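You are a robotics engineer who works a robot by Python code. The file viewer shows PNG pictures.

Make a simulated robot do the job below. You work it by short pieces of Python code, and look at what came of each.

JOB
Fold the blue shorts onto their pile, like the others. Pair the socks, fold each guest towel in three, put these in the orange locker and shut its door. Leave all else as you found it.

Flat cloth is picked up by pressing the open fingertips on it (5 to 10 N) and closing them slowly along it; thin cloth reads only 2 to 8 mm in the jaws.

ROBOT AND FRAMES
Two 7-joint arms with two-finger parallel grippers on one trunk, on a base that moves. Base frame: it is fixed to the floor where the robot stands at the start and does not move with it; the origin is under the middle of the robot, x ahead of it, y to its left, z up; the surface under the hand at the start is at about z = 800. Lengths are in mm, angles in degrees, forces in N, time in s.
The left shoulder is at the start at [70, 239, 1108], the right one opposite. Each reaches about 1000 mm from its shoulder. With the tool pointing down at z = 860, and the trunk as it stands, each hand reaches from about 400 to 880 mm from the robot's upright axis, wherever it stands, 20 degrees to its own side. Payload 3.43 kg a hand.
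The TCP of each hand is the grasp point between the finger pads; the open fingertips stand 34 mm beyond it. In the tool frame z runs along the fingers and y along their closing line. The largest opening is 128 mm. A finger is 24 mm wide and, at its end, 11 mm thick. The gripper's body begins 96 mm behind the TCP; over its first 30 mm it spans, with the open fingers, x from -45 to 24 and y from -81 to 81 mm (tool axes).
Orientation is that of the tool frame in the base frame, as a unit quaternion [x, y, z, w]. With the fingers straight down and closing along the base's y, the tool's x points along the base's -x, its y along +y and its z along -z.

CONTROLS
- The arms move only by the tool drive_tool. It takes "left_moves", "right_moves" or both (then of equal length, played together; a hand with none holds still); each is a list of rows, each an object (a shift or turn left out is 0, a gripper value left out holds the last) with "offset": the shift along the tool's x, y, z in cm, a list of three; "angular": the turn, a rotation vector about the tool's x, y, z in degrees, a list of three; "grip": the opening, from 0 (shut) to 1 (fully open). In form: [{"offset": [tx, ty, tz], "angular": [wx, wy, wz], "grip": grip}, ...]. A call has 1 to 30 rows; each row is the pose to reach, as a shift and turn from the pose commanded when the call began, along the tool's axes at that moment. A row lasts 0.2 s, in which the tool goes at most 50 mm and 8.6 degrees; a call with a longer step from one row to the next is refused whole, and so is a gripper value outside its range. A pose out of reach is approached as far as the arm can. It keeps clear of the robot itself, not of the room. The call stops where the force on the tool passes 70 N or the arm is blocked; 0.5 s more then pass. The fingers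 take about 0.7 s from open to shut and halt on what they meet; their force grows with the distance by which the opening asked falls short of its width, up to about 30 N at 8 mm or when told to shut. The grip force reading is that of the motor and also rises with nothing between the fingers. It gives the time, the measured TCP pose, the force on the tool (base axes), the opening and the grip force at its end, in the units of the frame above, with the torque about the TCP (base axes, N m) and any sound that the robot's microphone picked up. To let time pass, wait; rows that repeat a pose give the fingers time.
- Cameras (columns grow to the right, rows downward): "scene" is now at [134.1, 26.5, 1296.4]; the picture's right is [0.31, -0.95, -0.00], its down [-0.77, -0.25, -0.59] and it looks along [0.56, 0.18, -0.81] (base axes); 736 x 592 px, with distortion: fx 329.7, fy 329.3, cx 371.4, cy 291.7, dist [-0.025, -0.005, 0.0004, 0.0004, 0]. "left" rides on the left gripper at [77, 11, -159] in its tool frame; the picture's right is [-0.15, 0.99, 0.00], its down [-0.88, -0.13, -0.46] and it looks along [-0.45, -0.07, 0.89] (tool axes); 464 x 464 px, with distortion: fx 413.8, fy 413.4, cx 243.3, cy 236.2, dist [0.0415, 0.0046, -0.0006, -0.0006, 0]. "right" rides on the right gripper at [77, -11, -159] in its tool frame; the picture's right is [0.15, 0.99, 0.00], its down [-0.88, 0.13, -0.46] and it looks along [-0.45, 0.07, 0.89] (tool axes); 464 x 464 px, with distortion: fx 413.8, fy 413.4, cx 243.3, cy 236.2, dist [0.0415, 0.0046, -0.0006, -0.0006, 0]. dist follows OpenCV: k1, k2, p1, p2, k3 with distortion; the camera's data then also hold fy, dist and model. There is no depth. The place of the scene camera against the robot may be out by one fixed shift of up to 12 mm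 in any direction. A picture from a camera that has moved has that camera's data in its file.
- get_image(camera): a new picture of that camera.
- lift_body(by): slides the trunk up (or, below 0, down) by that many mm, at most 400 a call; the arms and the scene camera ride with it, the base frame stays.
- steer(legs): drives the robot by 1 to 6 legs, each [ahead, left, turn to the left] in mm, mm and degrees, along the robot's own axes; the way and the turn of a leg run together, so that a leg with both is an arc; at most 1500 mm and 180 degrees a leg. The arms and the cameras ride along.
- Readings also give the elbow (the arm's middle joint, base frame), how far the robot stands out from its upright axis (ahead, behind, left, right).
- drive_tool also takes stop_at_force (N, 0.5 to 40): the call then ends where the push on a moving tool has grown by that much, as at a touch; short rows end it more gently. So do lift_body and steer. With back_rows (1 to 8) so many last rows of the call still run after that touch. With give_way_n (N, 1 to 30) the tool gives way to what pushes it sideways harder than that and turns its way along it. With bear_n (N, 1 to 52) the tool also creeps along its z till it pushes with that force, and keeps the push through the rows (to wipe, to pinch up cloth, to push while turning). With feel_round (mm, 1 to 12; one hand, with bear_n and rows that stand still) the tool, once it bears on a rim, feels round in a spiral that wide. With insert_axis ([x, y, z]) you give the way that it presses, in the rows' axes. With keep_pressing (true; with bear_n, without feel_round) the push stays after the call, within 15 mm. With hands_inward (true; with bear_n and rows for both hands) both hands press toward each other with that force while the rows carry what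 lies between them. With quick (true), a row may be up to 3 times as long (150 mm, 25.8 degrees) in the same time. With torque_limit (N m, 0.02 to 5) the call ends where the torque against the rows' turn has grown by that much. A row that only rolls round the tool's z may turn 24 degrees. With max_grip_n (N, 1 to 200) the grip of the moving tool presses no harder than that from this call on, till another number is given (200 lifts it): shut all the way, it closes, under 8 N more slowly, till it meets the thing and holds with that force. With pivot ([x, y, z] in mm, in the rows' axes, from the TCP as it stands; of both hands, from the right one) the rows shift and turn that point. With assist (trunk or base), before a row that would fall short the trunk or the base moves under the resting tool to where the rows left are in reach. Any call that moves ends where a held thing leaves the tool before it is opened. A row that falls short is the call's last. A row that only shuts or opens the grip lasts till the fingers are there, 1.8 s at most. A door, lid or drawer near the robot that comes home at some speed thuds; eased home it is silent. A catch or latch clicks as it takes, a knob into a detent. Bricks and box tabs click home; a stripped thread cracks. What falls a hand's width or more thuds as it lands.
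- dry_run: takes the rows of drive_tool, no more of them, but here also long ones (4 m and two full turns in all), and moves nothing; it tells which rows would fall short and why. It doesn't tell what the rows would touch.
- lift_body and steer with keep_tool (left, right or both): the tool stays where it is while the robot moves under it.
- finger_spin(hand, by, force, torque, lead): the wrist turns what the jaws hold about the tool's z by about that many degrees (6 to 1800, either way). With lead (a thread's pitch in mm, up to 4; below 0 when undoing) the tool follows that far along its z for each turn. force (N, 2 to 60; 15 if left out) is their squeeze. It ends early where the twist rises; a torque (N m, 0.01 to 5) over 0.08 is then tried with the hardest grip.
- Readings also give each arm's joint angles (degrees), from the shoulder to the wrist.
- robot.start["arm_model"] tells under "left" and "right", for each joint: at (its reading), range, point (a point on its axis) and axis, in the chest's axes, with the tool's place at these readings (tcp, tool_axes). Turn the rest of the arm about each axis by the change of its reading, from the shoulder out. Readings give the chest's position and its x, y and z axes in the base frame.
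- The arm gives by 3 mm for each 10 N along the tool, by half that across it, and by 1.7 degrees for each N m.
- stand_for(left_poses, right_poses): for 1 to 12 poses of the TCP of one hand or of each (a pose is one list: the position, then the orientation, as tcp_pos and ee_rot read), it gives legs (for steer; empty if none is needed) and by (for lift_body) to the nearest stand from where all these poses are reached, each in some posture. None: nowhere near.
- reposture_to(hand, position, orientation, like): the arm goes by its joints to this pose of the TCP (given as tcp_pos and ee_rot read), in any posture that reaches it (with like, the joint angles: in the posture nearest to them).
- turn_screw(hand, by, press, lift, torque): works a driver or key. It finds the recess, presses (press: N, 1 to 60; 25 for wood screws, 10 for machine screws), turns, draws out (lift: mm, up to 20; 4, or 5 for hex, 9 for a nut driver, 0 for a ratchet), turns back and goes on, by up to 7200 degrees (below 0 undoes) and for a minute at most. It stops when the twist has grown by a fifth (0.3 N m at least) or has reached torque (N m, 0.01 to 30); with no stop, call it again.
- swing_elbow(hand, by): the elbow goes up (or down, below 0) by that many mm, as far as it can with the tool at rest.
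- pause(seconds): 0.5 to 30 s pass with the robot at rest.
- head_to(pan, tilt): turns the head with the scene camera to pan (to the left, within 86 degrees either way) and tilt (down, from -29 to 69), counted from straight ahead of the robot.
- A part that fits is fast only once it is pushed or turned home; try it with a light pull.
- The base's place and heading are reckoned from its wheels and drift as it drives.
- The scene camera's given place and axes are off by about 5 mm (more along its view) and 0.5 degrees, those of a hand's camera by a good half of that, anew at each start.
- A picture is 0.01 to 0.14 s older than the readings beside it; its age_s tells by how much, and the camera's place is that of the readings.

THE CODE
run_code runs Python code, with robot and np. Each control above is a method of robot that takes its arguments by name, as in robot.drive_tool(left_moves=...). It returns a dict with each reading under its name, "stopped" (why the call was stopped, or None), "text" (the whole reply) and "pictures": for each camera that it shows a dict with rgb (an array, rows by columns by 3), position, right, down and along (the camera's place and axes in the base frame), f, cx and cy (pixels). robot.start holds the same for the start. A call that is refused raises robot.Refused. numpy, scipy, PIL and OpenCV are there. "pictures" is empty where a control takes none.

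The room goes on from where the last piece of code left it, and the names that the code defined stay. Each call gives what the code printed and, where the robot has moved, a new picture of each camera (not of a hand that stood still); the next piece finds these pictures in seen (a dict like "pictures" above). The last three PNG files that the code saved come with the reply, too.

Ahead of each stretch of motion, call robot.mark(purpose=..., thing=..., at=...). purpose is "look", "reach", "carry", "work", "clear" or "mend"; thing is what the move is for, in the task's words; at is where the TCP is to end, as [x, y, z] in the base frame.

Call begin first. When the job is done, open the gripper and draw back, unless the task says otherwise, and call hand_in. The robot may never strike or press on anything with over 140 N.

Request:
begin()

```text
The code runs in /workdir/runs/start0.
time_s: 0.0
left_tcp_pos: [552.0, 342.1, 936.0]
left_ee_rot: [0.0, 1.0, -0.001, -0.001]
left_contact_force: [0.0, 0.0, 0.0]
left_torque: [0.0, 0.0, 0.0]
left_gripper_width: 128.1
left_gripper_force: 0.0
left_joint angles: [93.5, 58.5, -84.0, 111.0, -85.2, 97.6, -127.0]
left_elbow: [321.0, 588.0, 1127.0]
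right_tcp_pos: [515.2, -85.2, 1018.6]
right_ee_rot: [0.0, 1.0, -0.001, -0.001]
right_contact_force: [0.0, 0.0, 0.0]
right_torque: [0.0, 0.0, 0.0]
right_gripper_width: 128.1
right_gripper_force: 0.1
right_joint angles: [99.6, 27.8, -78.1, 111.7, -76.0, 101.8, -93.8]
right_elbow: [457.0, -411.0, 1180.0]
trunk travel left (down, up): [-588.0, 352.0]
robot x, y, heading: [-2.1, 1.4, 0.1]
stands out: [610.0, 300.0, 660.0, 480.0]
chest position: [4.5, 1.1, 1107.8]
chest axes: [[1.0, 0.0, -0.0041], [0.0, 1.0, -0.001], [0.0041, 0.001, 1.0]]
head pan, tilt: [17.8, 53.7]
at 0 s; pictures: scene, right, left
```

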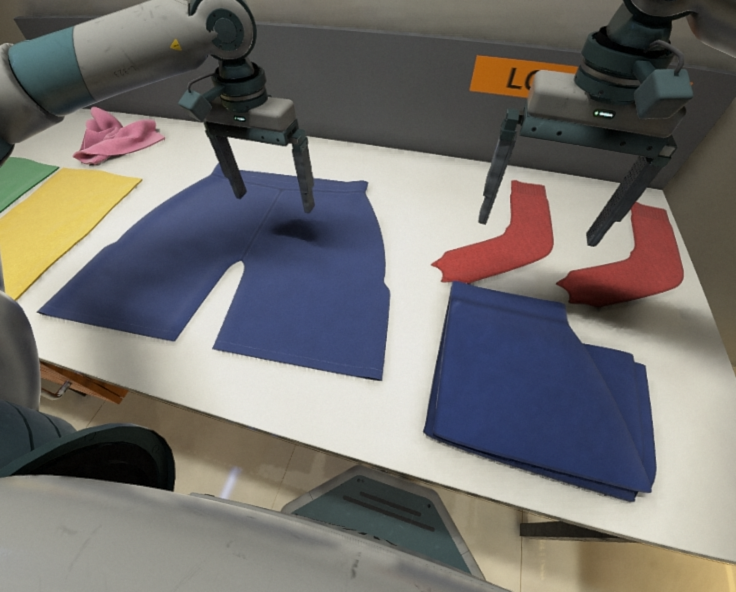

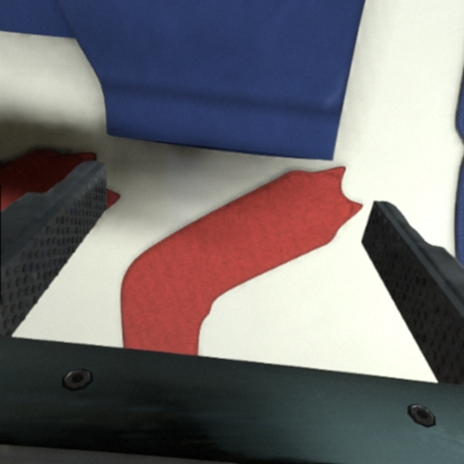

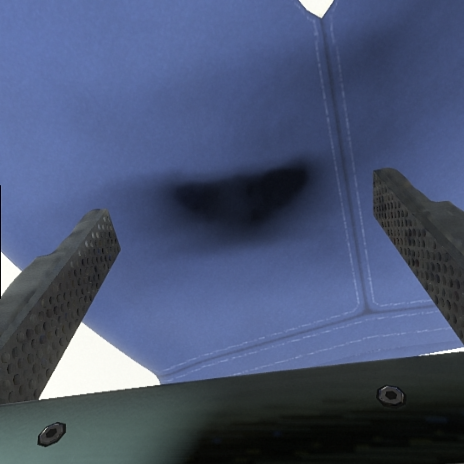

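```python
import json, os
from PIL import Image
import cv2
print(robot.start.keys())
for k,v in robot.start.items():
    if k not in ('pictures','text'): print(k, v)
p=robot.start['pictures']['scene']
print({k:v for k,v in p.items() if k!='rgb'})
Image.fromarray(p['rgb']).resize((1472,1184),Image.LANCZOS).save('s0.png')
print(os.getcwd(), os.listdir('.'))
print([m for m in dir(robot) if not m.startswith('_')])
```

```text
dict_keys(['stopped', 'text', 'time_s', 'left_tcp_pos', 'left_ee_rot', 'left_contact_force', 'left_torque', 'left_gripper_width', 'left_gripper_force', 'left_joint angles', 'left_elbow', 'right_tcp_pos', 'right_ee_rot', 'right_contact_force', 'right_torque', 'right_gripper_width', 'right_gripper_force', 'right_joint angles', 'right_elbow', 'trunk travel left (down, up)', 'robot x, y, heading', 'stands out', 'chest position', 'chest axes', 'head pan, tilt', 'pictures', 'arm_model'])
stopped None
time_s 0.0
left_tcp_pos [552.0, 342.1, 936.0]
left_ee_rot [0.0, 1.0, -0.001, -0.001]
left_contact_force [0.0, 0.0, 0.0]
left_torque [0.0, 0.0, 0.0]
left_gripper_width 128.1
left_gripper_force 0.0
left_joint angles [93.5, 58.5, -84.0, 111.0, -85.2, 97.6, -127.0]
left_elbow [321.0, 588.0, 1127.0]
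right_tcp_pos [515.2, -85.2, 1018.6]
right_ee_rot [0.0, 1.0, -0.001, -0.001]
right_contact_force [0.0, 0.0, 0.0]
right_torque [0.0, 0.0, 0.0]
right_gripper_width 128.1
right_gripper_force 0.1
right_joint angles [99.6, 27.8, -78.1, 111.7, -76.0, 101.8, -93.8]
right_elbow [457.0, -411.0, 1180.0]
trunk travel left (down, up) [-588.0, 352.0]
robot x, y, heading [-2.1, 1.4, 0.1]
stands out [610.0, 300.0, 660.0, 480.0]
chest position [4.5, 1.1, 1107.8]
chest axes [[1.0, 0.0, -0.0041], [0.0, 1.0, -0.001], [0.0041, 0.001, 1.0]]
head pan, tilt [17.8, 53.7]
arm_model {'left': {'at': [93.48, 58.48, -83.96, 111.03, -85.16, 97.64, -127.0], 'range': [[-66.0, 170.0], [-23.0, 147.0], [-147.0, 147.0], [2.0, 144.0], [-164.0, 164.0], [-115.0, 115.0], [-172.0, 172.0]], 'point': [[65.5, 162.2, 0.8], [65.5, 238.4, 0.9], [132.5, 347.9, 5.3], [316.4, 586.6, 20.9], [406.3, 521.2, 38.5], [542.7, 340.1, 69.7], [543.1, 340.1, 14.7]], 'axis': [[0.0, -1.0, -0.001], [-0.0647, -0.001, 0.9979], [-0.5217, -0.8524, -0.0347], [0.1539, -0.054, -0.9866], [-0.596, 0.7913, -0.1363], [0.7983, 0.6023, 0.006], [-0.0068, -0.0009, 1.0]], 'slides': [False, False, False, False, False, False, False], 'tcp': [544.3, 340.3, -166.3], 'tool_axes': [[-1.0, -0.0006, -0.0068], [-0.0006, 1.0, 0.0009], [0.0068, 0.0009, -1.0]]}, 'right': {'at': [99.58, 27.83, -78.14, 111.69, -76.0, 101.81, -93.79], 'range': [[-66.0, 170.0], [-23.0, 147.0], [-147.0, 147.0], [2.0, 144.0], [-164.0, 164.0], [-115.0, 115.0], [-172.0, 172.0]], 'point': [[65.5, -164.4, 0.5], [65.5, -240.5, 0.4], [177.5, -300.5, 19.7], [452.3, -412.3, 73.9], [490.6, -310.9, 104.0], [505.2, -87.3, 151.1], [505.6, -87.3, 96.1]], 'axis': [[0.0, -1.0, -0.001], [0.1704, 0.001, -0.9854], [0.8714, -0.467, 0.1502], [-0.2613, -0.1826, 0.9478], [0.0637, 0.9765, 0.2057], [-0.9978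, 0.0665, -0.007], [0.0071, 0.0006, -1.0]], 'slides': [False, False, False, False, False, False, False], 'tcp': [506.9, -87.2, -84.9], 'tool_axes': [[-1.0, 0.0005, -0.0071], [0.0005, 1.0, 0.0006], [0.0071, 0.0006, -1.0]]}}
{'position': array([ 134.1,   26.5, 1296.4]), 'right': array([ 3.051e-01, -9.523e-01, -3.000e-04]), 'down': array([-0.7696, -0.2463, -0.5891]), 'along': array([ 0.5609,  0.1799, -0.8081]), 'f': 329.7, 'cx': 371.4, 'cy': 291.7, 'fy': 329.3, 'dist': array([-0.025 , -0.005 ,  0.0004,  0.0004,  0.    ]), 'model': 'radial', 'age_s': 0.031}
/workdir/runs/start0 ['now.json', '.link', 's0.png', '.new', '.mark', '.shown', 'printed.txt', 'pics']
['Refused', 'start']
at 0 s; pictures: s0.png
```

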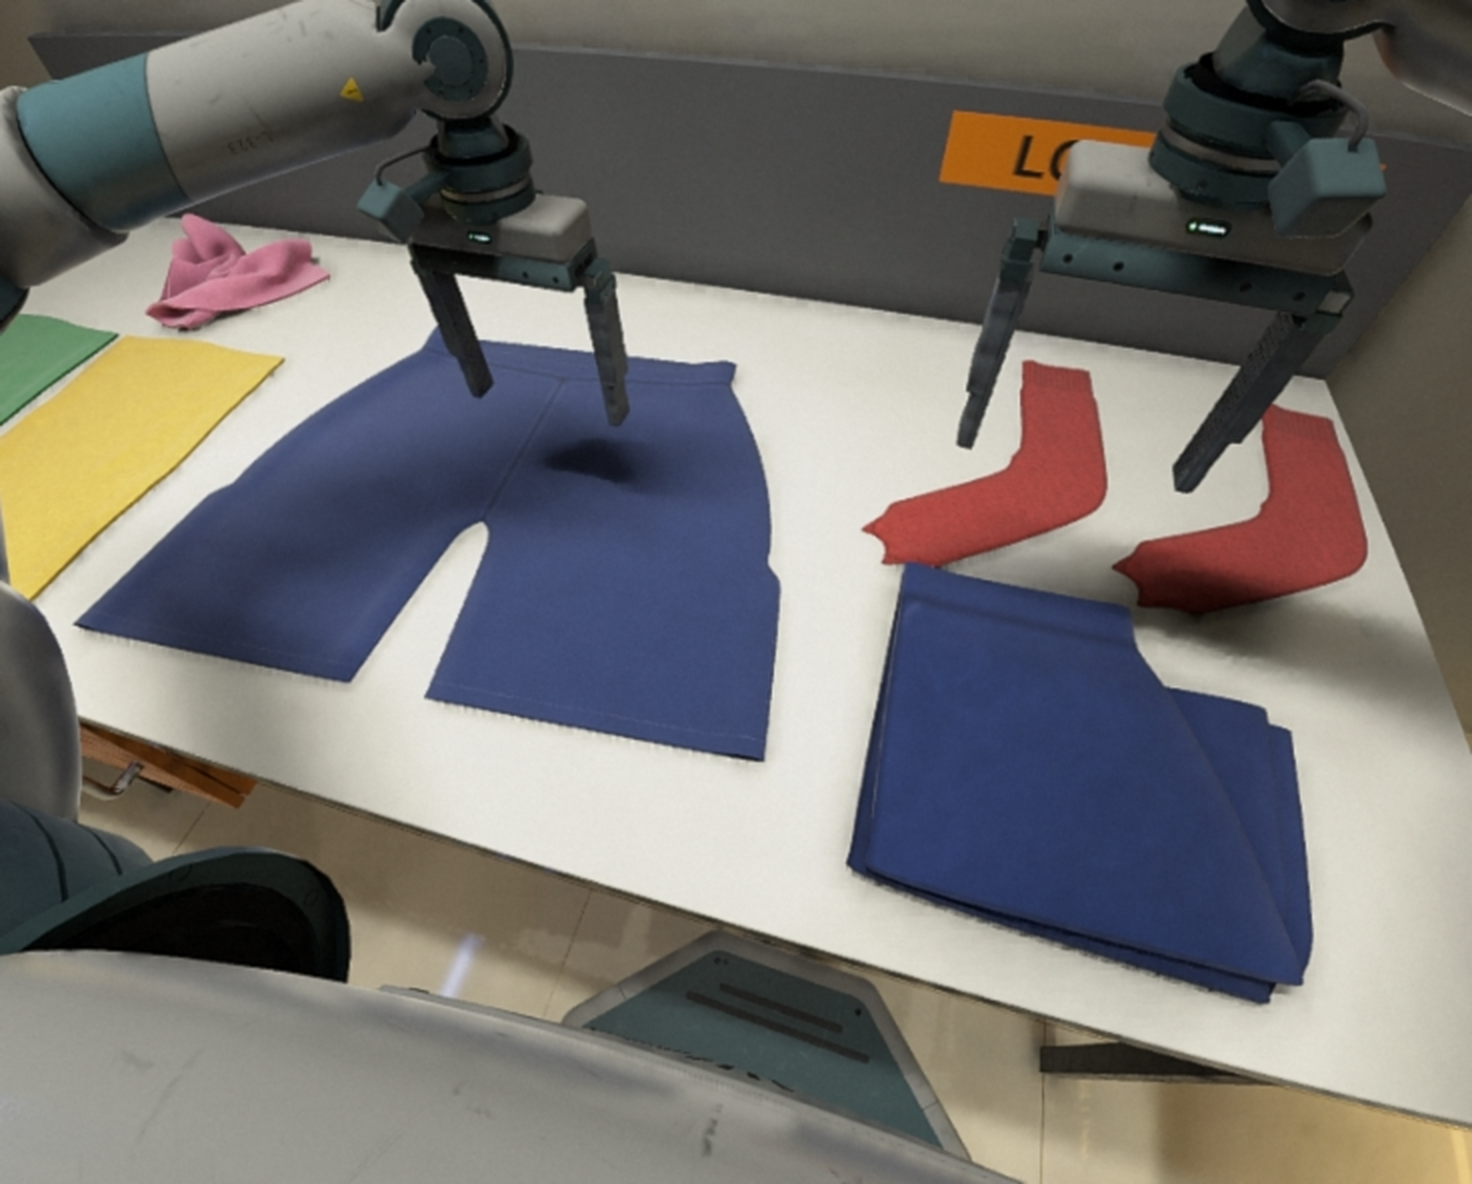

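```python
from scipy.spatial.transform import Rotation as R
from PIL import ImageDraw
def K(p): return np.array([[p['f'],0,p['cx']],[0,p.get('fy',p['f']),p['cy']],[0,0,1.]])
def ray(p,u,v):
    xy=cv2.undistortPoints(np.array([[[u,v]]],float),K(p),np.array(p['dist'],float))[0,0]
    d=xy[0]*np.array(p['right'])+xy[1]*np.array(p['down'])+np.array(p['along'])
    return np.array(p['position'],float), d/np.linalg.norm(d)
def onz(p,u,v,z=800):
    o,d=ray(p,u,v); return o+d*(z-o[2])/d[2]
def onplane(p,u,v,pt,n):
    o,d=ray(p,u,v); n=np.array(n,float); return o+d*((np.array(pt)-o)@n)/(d@n)
def proj(p,P):
    P=np.atleast_2d(np.array(P,float))-np.array(p['position'])
    x=P@p['right'];y=P@p['down'];z=P@p['along']
    z=np.where(z<1,np.nan,z)
    x=x/z;y=y/z;r2=x*x+y*y;k1,k2,p1,p2,k3=p['dist']
    s=1+k1*r2+k2*r2**2+k3*r2**3
    xd=x*s+2*p1*x*y+p2*(r2+2*x*x); yd=y*s+p1*(r2+2*y*y)+2*p2*x*y
    bad=~(r2<3.2)
    u=p['f']*xd+p['cx'];v=p.get('fy',p['f'])*yd+p['cy']
    u[bad]=-1e4;v[bad]=-1e4
    return np.stack([u,v],1)
def tri(obs):
    A=np.zeros((3,3));b=np.zeros(3)
    for p,u,v in obs:
        o,d=ray(p,u,v);M=np.eye(3)-np.outer(d,d);A+=M;b+=M@o
    X=np.linalg.solve(A,b)
    return X,[np.linalg.norm(np.cross(X-ray(*o)[0],ray(*o)[1])) for o in obs]
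def ortho(p,x0,x1,y0,y1,z=800,s=1.0,name=None,grid=50,gain=1.0):
    # up = +x, left = +y
    xs=x1-(np.arange(int((x1-x0)*s))+.5)/s; ys=y1-(np.arange(int((y1-y0)*s))+.5)/s
    X,Y=np.meshgrid(xs,ys,indexing='ij')
    uv=proj(p,np.stack([X.ravel(),Y.ravel(),np.full(X.size,z)],1)).astype(np.float32)
    im=cv2.remap(p['rgb'],uv[:,0].reshape(X.shape),uv[:,1].reshape(X.shape),cv2.INTER_CUBIC)
    if gain!=1: im=np.clip(im.astype(float)*gain,0,255).astype(np.uint8)
    if name:
        I=Image.fromarray(im);d=ImageDraw.Draw(I,'RGBA')
        if grid:
            for x in range(int(np.ceil(x0/grid))*grid,int(x1)+1,grid):
                r=(x1-x)*s;d.line([(0,r),(I.width,r)],fill=(0,255,255,70));d.text((2,r-11),str(x),fill=(255,0,255,255))
            for y in range(int(np.ceil(y0/grid))*grid,int(y1)+1,grid):
                c=(y1-y)*s;d.line([(c,0),(c,I.height)],fill=(0,255,255,70));d.text((c+2,2),str(y),fill=(255,0,255,255))
        I.save(name)
    return im
def big(p,name,k=2,box=None,gain=1.0):
    a=p['rgb']
    if gain!=1: a=np.clip(255*(a/255.)**(1/gain),0,255).astype(np.uint8)
    I=Image.fromarray(a)
    if box: I=I.crop(box)
    I.resize((int(I.width*k),int(I.height*k)),Image.LANCZOS).save(name)
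S0=robot.start['pictures']['scene'];L0=robot.start['pictures']['left'];R0=robot.start['pictures']['right']
ortho(S0,200,850,-450,1050,name='o0.png',s=1.0)
robot.mark(purpose='look',thing='guest towels and orange locker',at=[552,342,936])
r=robot.head_to(pan=62,tilt=45)
print(r['text'])
S1=robot.get_image(camera='scene')['pictures']['scene']
big(S1,'s1.png')
```

```text
time_s: 1.5
left_tcp_pos: [552.4, 341.8, 935.8]
left_ee_rot: [0.0, 1.0, -0.001, -0.001]
left_contact_force: [0.1, 0.0, -0.2]
left_torque: [0.01, 0.01, -0.01]
left_gripper_width: 128.1
left_gripper_force: 0.0
left_joint angles: [93.4, 58.4, -84.0, 110.9, -85.1, 97.6, -127.0]
left_elbow: [321.0, 587.0, 1127.0]
right_tcp_pos: [515.7, -85.4, 1018.8]
right_ee_rot: [0.0, 1.0, -0.001, -0.001]
right_contact_force: [0.2, 0.3, -0.2]
right_torque: [-0.05, 0.04, 0.0]
right_gripper_width: 128.1
right_gripper_force: 0.1
right_joint angles: [99.6, 27.8, -78.2, 111.5, -76.0, 101.9, -93.9]
right_elbow: [457.0, -411.0, 1180.0]
trunk travel left (down, up): [-588.0, 352.0]
robot x, y, heading: [-2.1, 1.4, 0.1]
stands out: [610.0, 300.0, 660.0, 480.0]
chest position: [4.5, 1.1, 1107.8]
chest axes: [[1.0, 0.0, -0.0041], [0.0, 1.0, -0.001], [0.0041, 0.001, 1.0]]
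head pan, tilt: [62.0, 45.0]
at 2 s; pictures: scene, o0.png, s1.png
```

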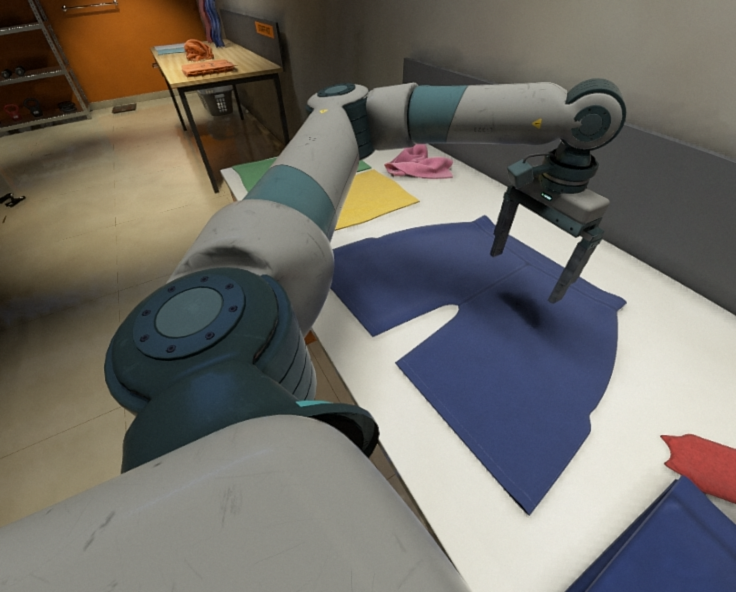

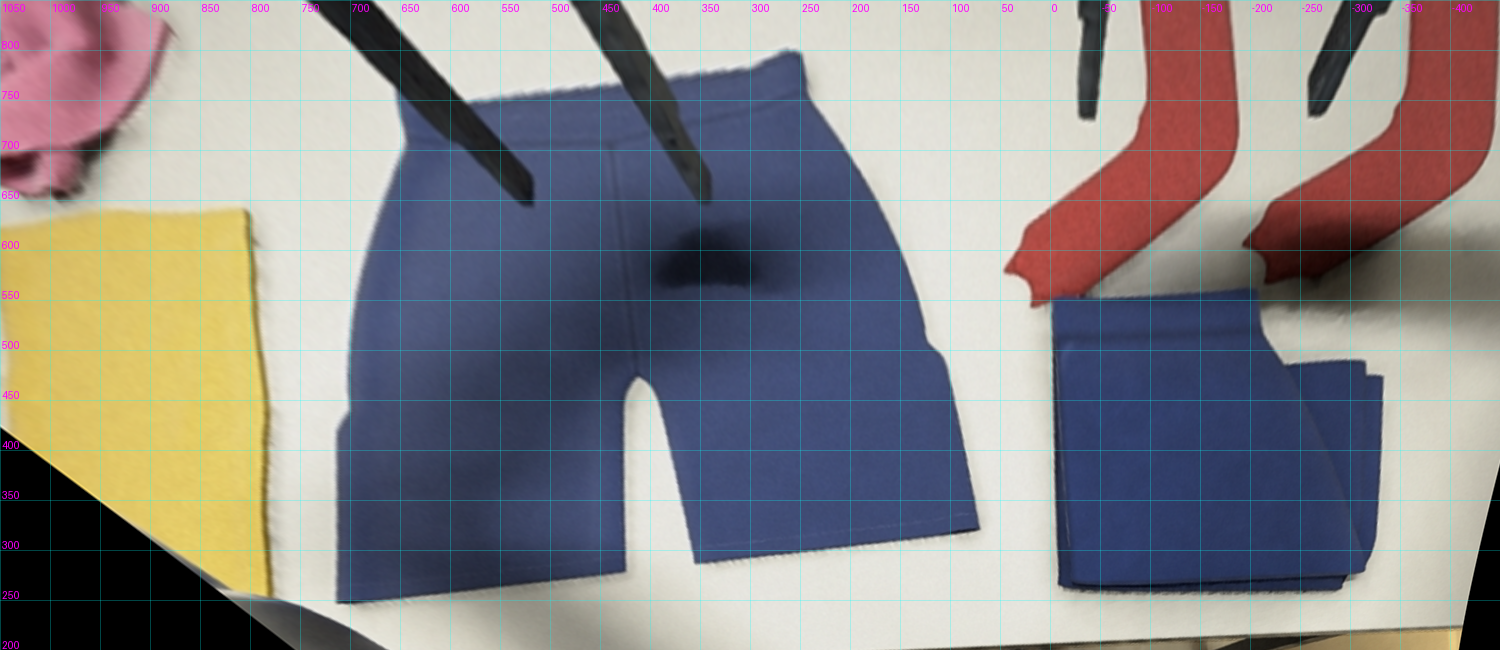

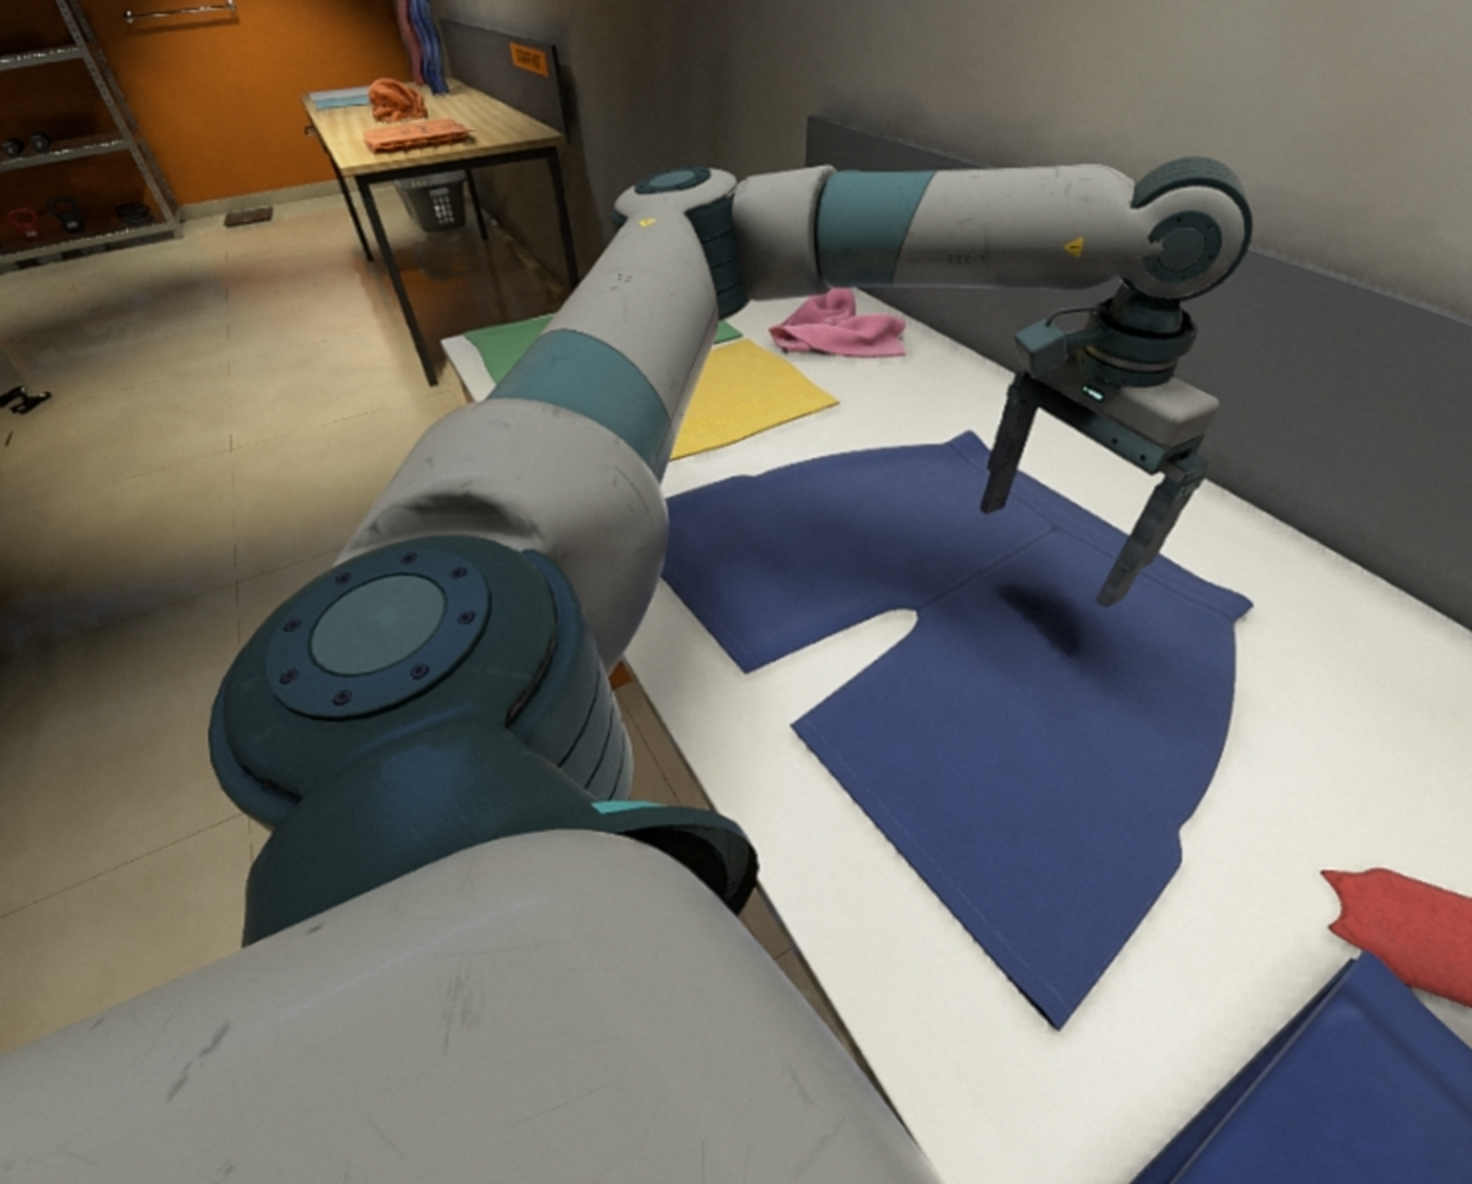

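```python
big(S0,'a.png',k=7,box=(20,330,200,450),gain=1.4)
for z in (750,700,600,500):
    print(z,[onz(S0,u,v,z).round() for u,v in [(42,364),(126,390),(121,403),(66,383),(56,396),(42,390)]], onz(S1,312,339,z).round())
print('table edge',[onz(S0,u,v).round() for u,v in [(42,360),(368,461),(735,561),(663,190),(320,138),(90,109)]],[onz(S1,u,v).round() for u,v in [(221,170),(430,144),(470,590)]])
robot.mark(purpose='look',thing='pile of blue shorts',at=[552,342,936])
r=robot.head_to(pan=-22,tilt=52)
S2=robot.get_image(camera='scene')['pictures']['scene']
big(S2,'s2.png',gain=1.3)
big(S2,'s2b.png',k=4,box=(200,220,500,500),gain=1.8)
```

```text
750 [array([175., 671., 750.]), array([187., 485., 750.]), array([166., 477., 750.]), array([162., 597., 750.]), array([138., 596., 750.]), array([138., 629., 750.])] [183. 510. 750.]
700 [array([178., 730., 700.]), array([192., 527., 700.]), array([169., 518., 700.]), array([164., 650., 700.]), array([138., 648., 700.]), array([138., 684., 700.])] [190. 548. 700.]
600 [array([186., 848., 600.]), array([201., 611., 600.]), array([175., 601., 600.]), array([169., 754., 600.]), array([139., 752., 600.]), array([138., 795., 600.])] [205. 625. 600.]
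500 [array([193., 966., 500.]), array([211., 695., 500.]), array([180., 683., 500.]), array([175., 859., 500.]), array([140., 856., 500.]), array([139., 905., 500.])] [220. 701. 500.]
table edge [array([177., 618., 800.]), array([205.,  54., 800.]), array([ 225., -413.,  800.]), array([ 999., -459.,  800.]), array([952., 443., 800.]), array([ 911., 1260.,  800.])] [array([ 153., 1314.,  800.]), array([ 930., 1153.,  800.]), array([206.,  44., 800.])]
at 3 s; pictures: scene, a.png, s2.png, s2b.png
```

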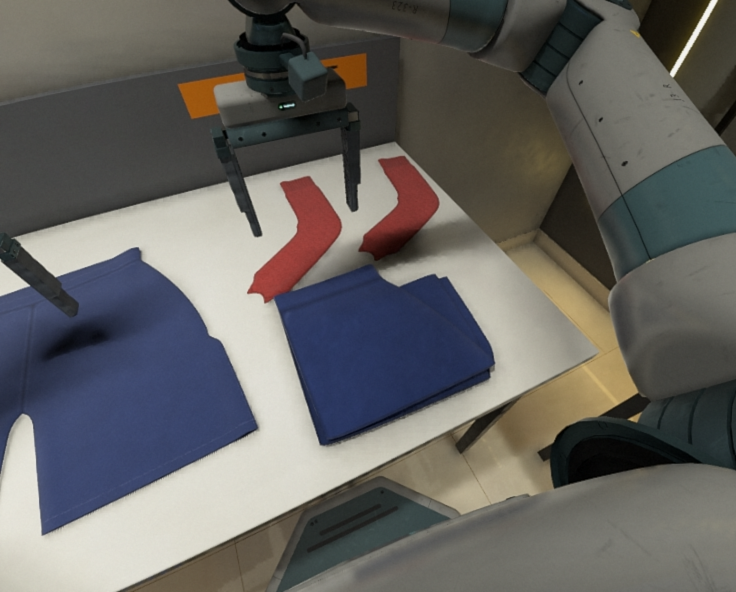

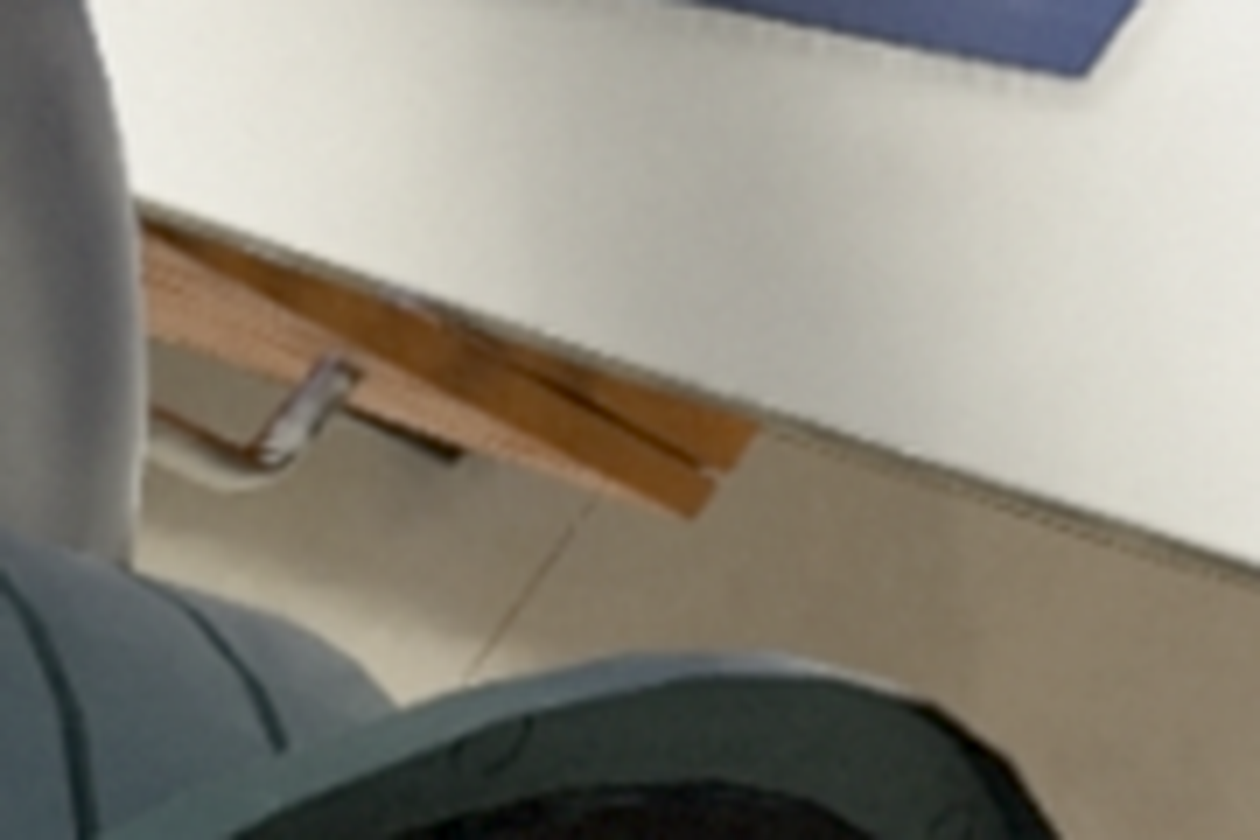

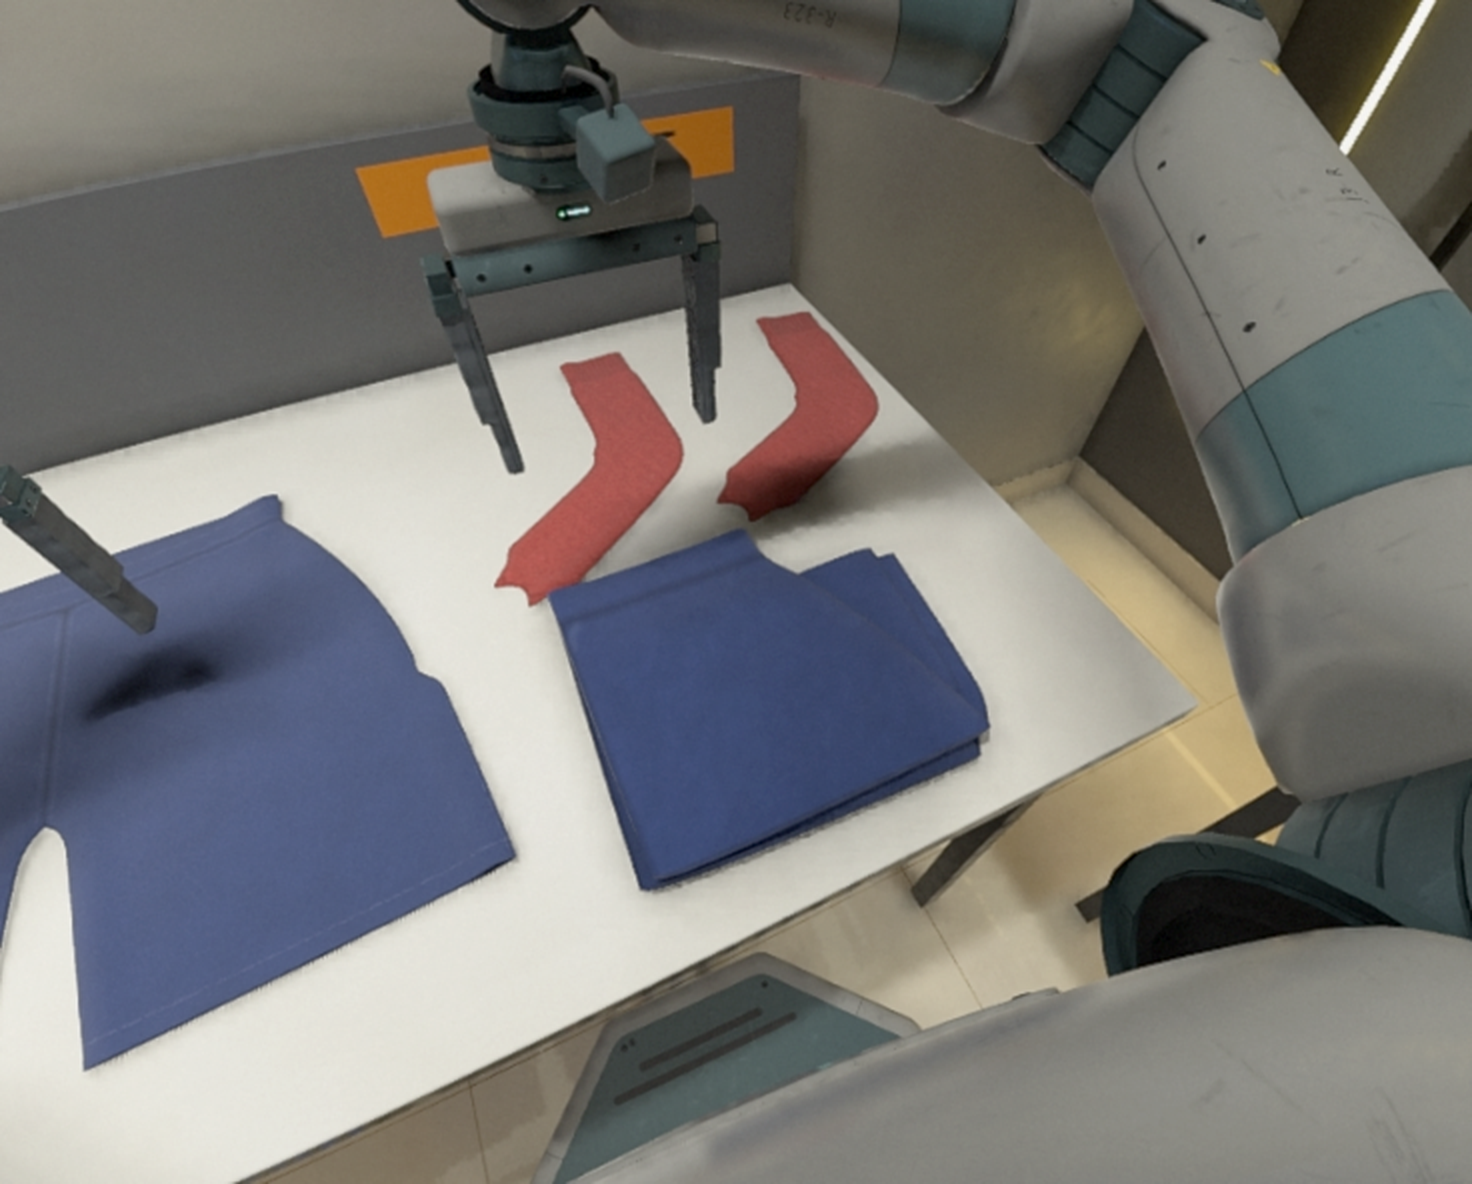

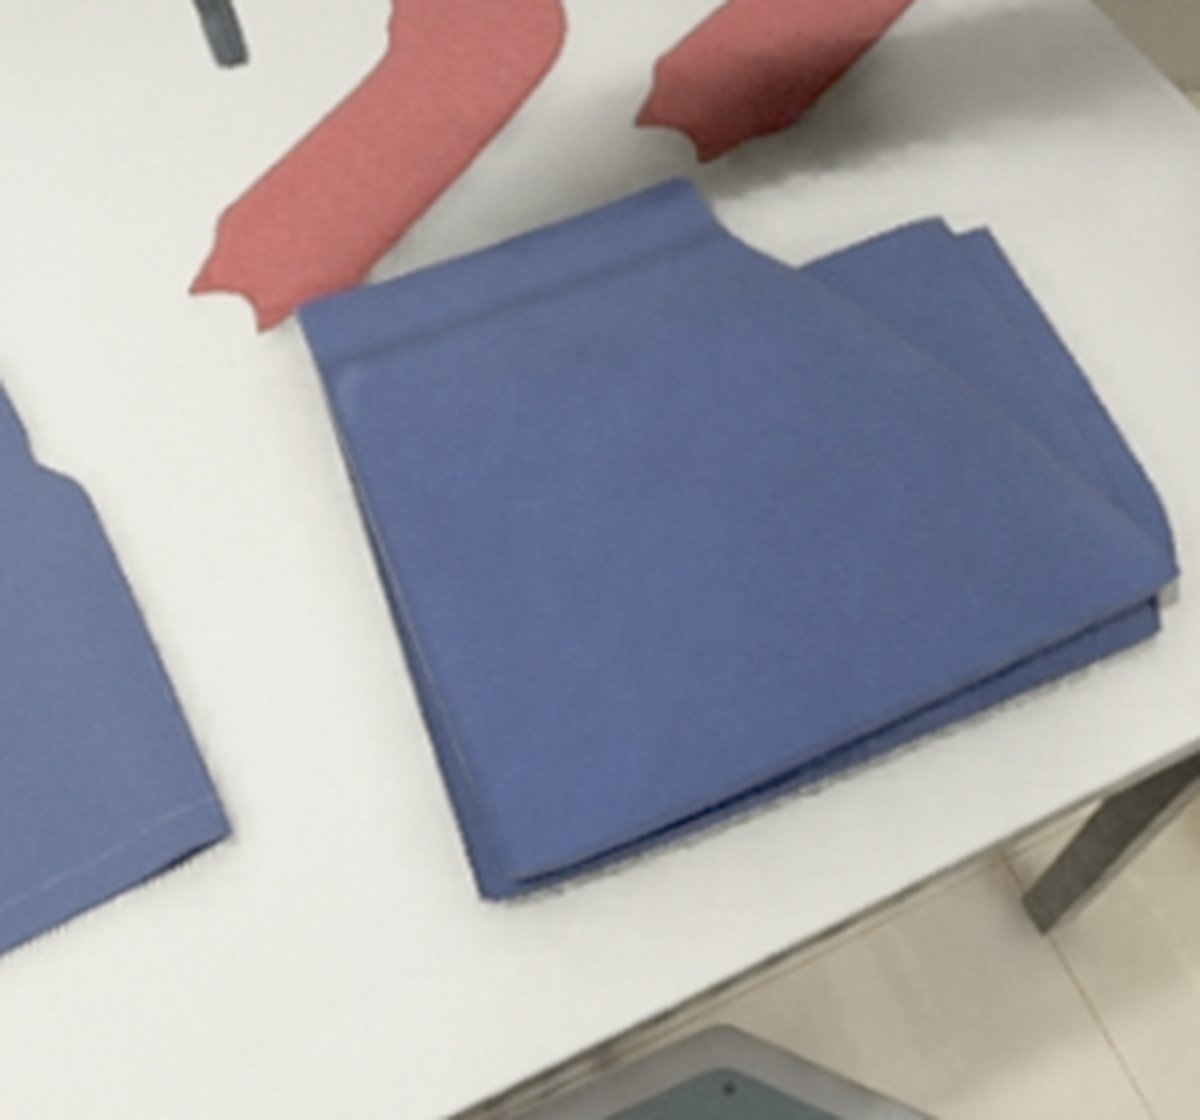

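```python
robot.mark(purpose='look',thing='orange locker',at=[552,342,936])
r=robot.head_to(pan=-86,tilt=15)
S3=robot.get_image(camera='scene')['pictures']['scene']
big(S3,'s3.png',gain=1.3)
```

```text
at 5 s; pictures: scene, s3.png
```

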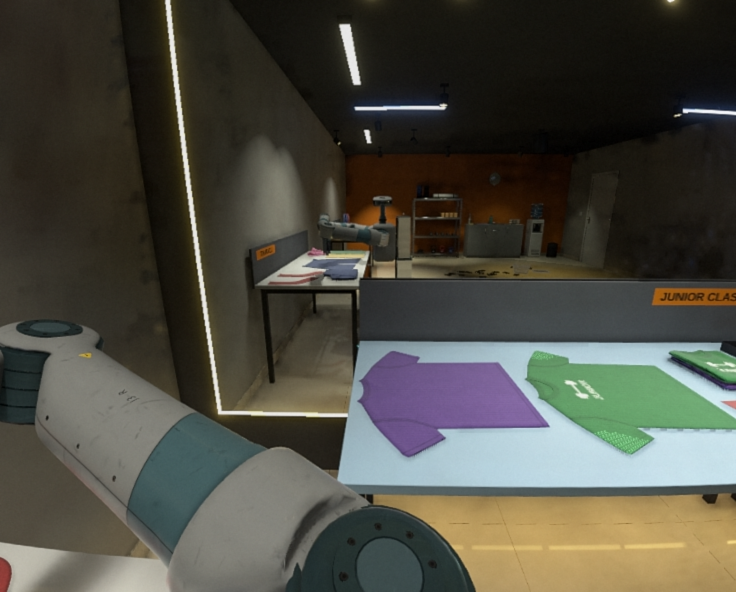

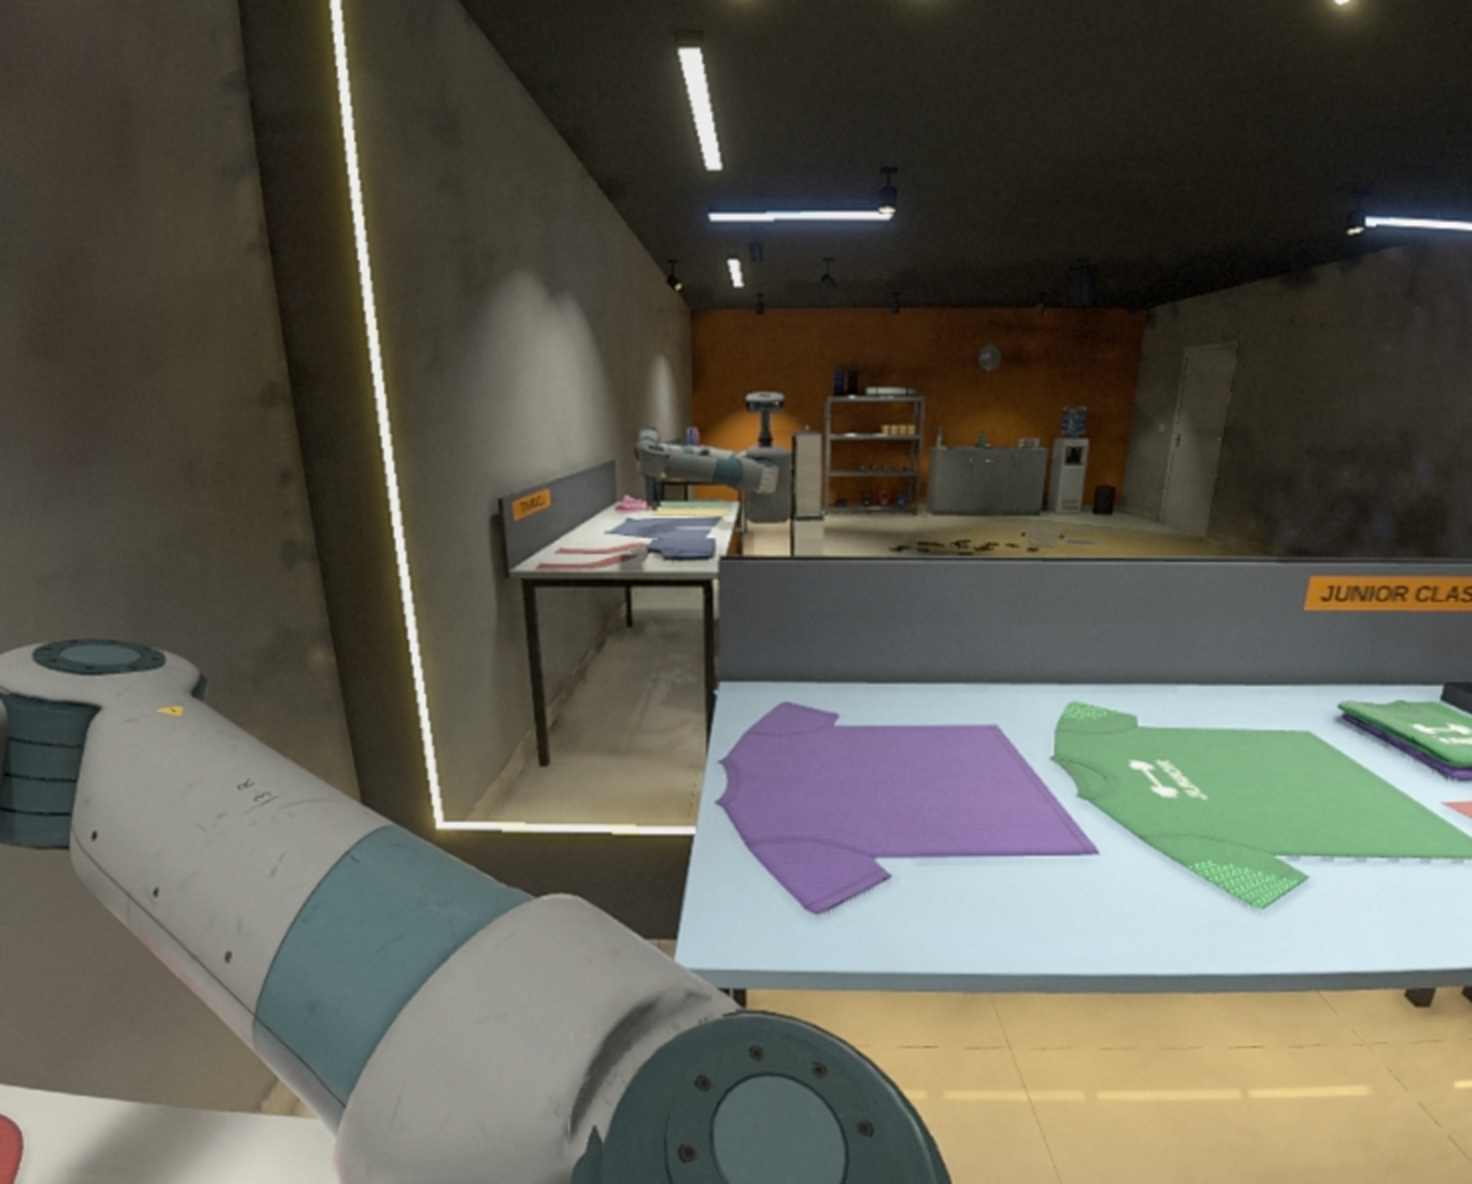

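```python
big(S3,'s3b.png',k=8,box=(240,200,420,330),gain=1.5)
r=robot.head_to(pan=86,tilt=20)
S4=robot.get_image(camera='scene')['pictures']['scene']
big(S4,'s4.png',gain=1.3)
```

```text
at 8 s; pictures: scene, s3b.png, s4.png
```

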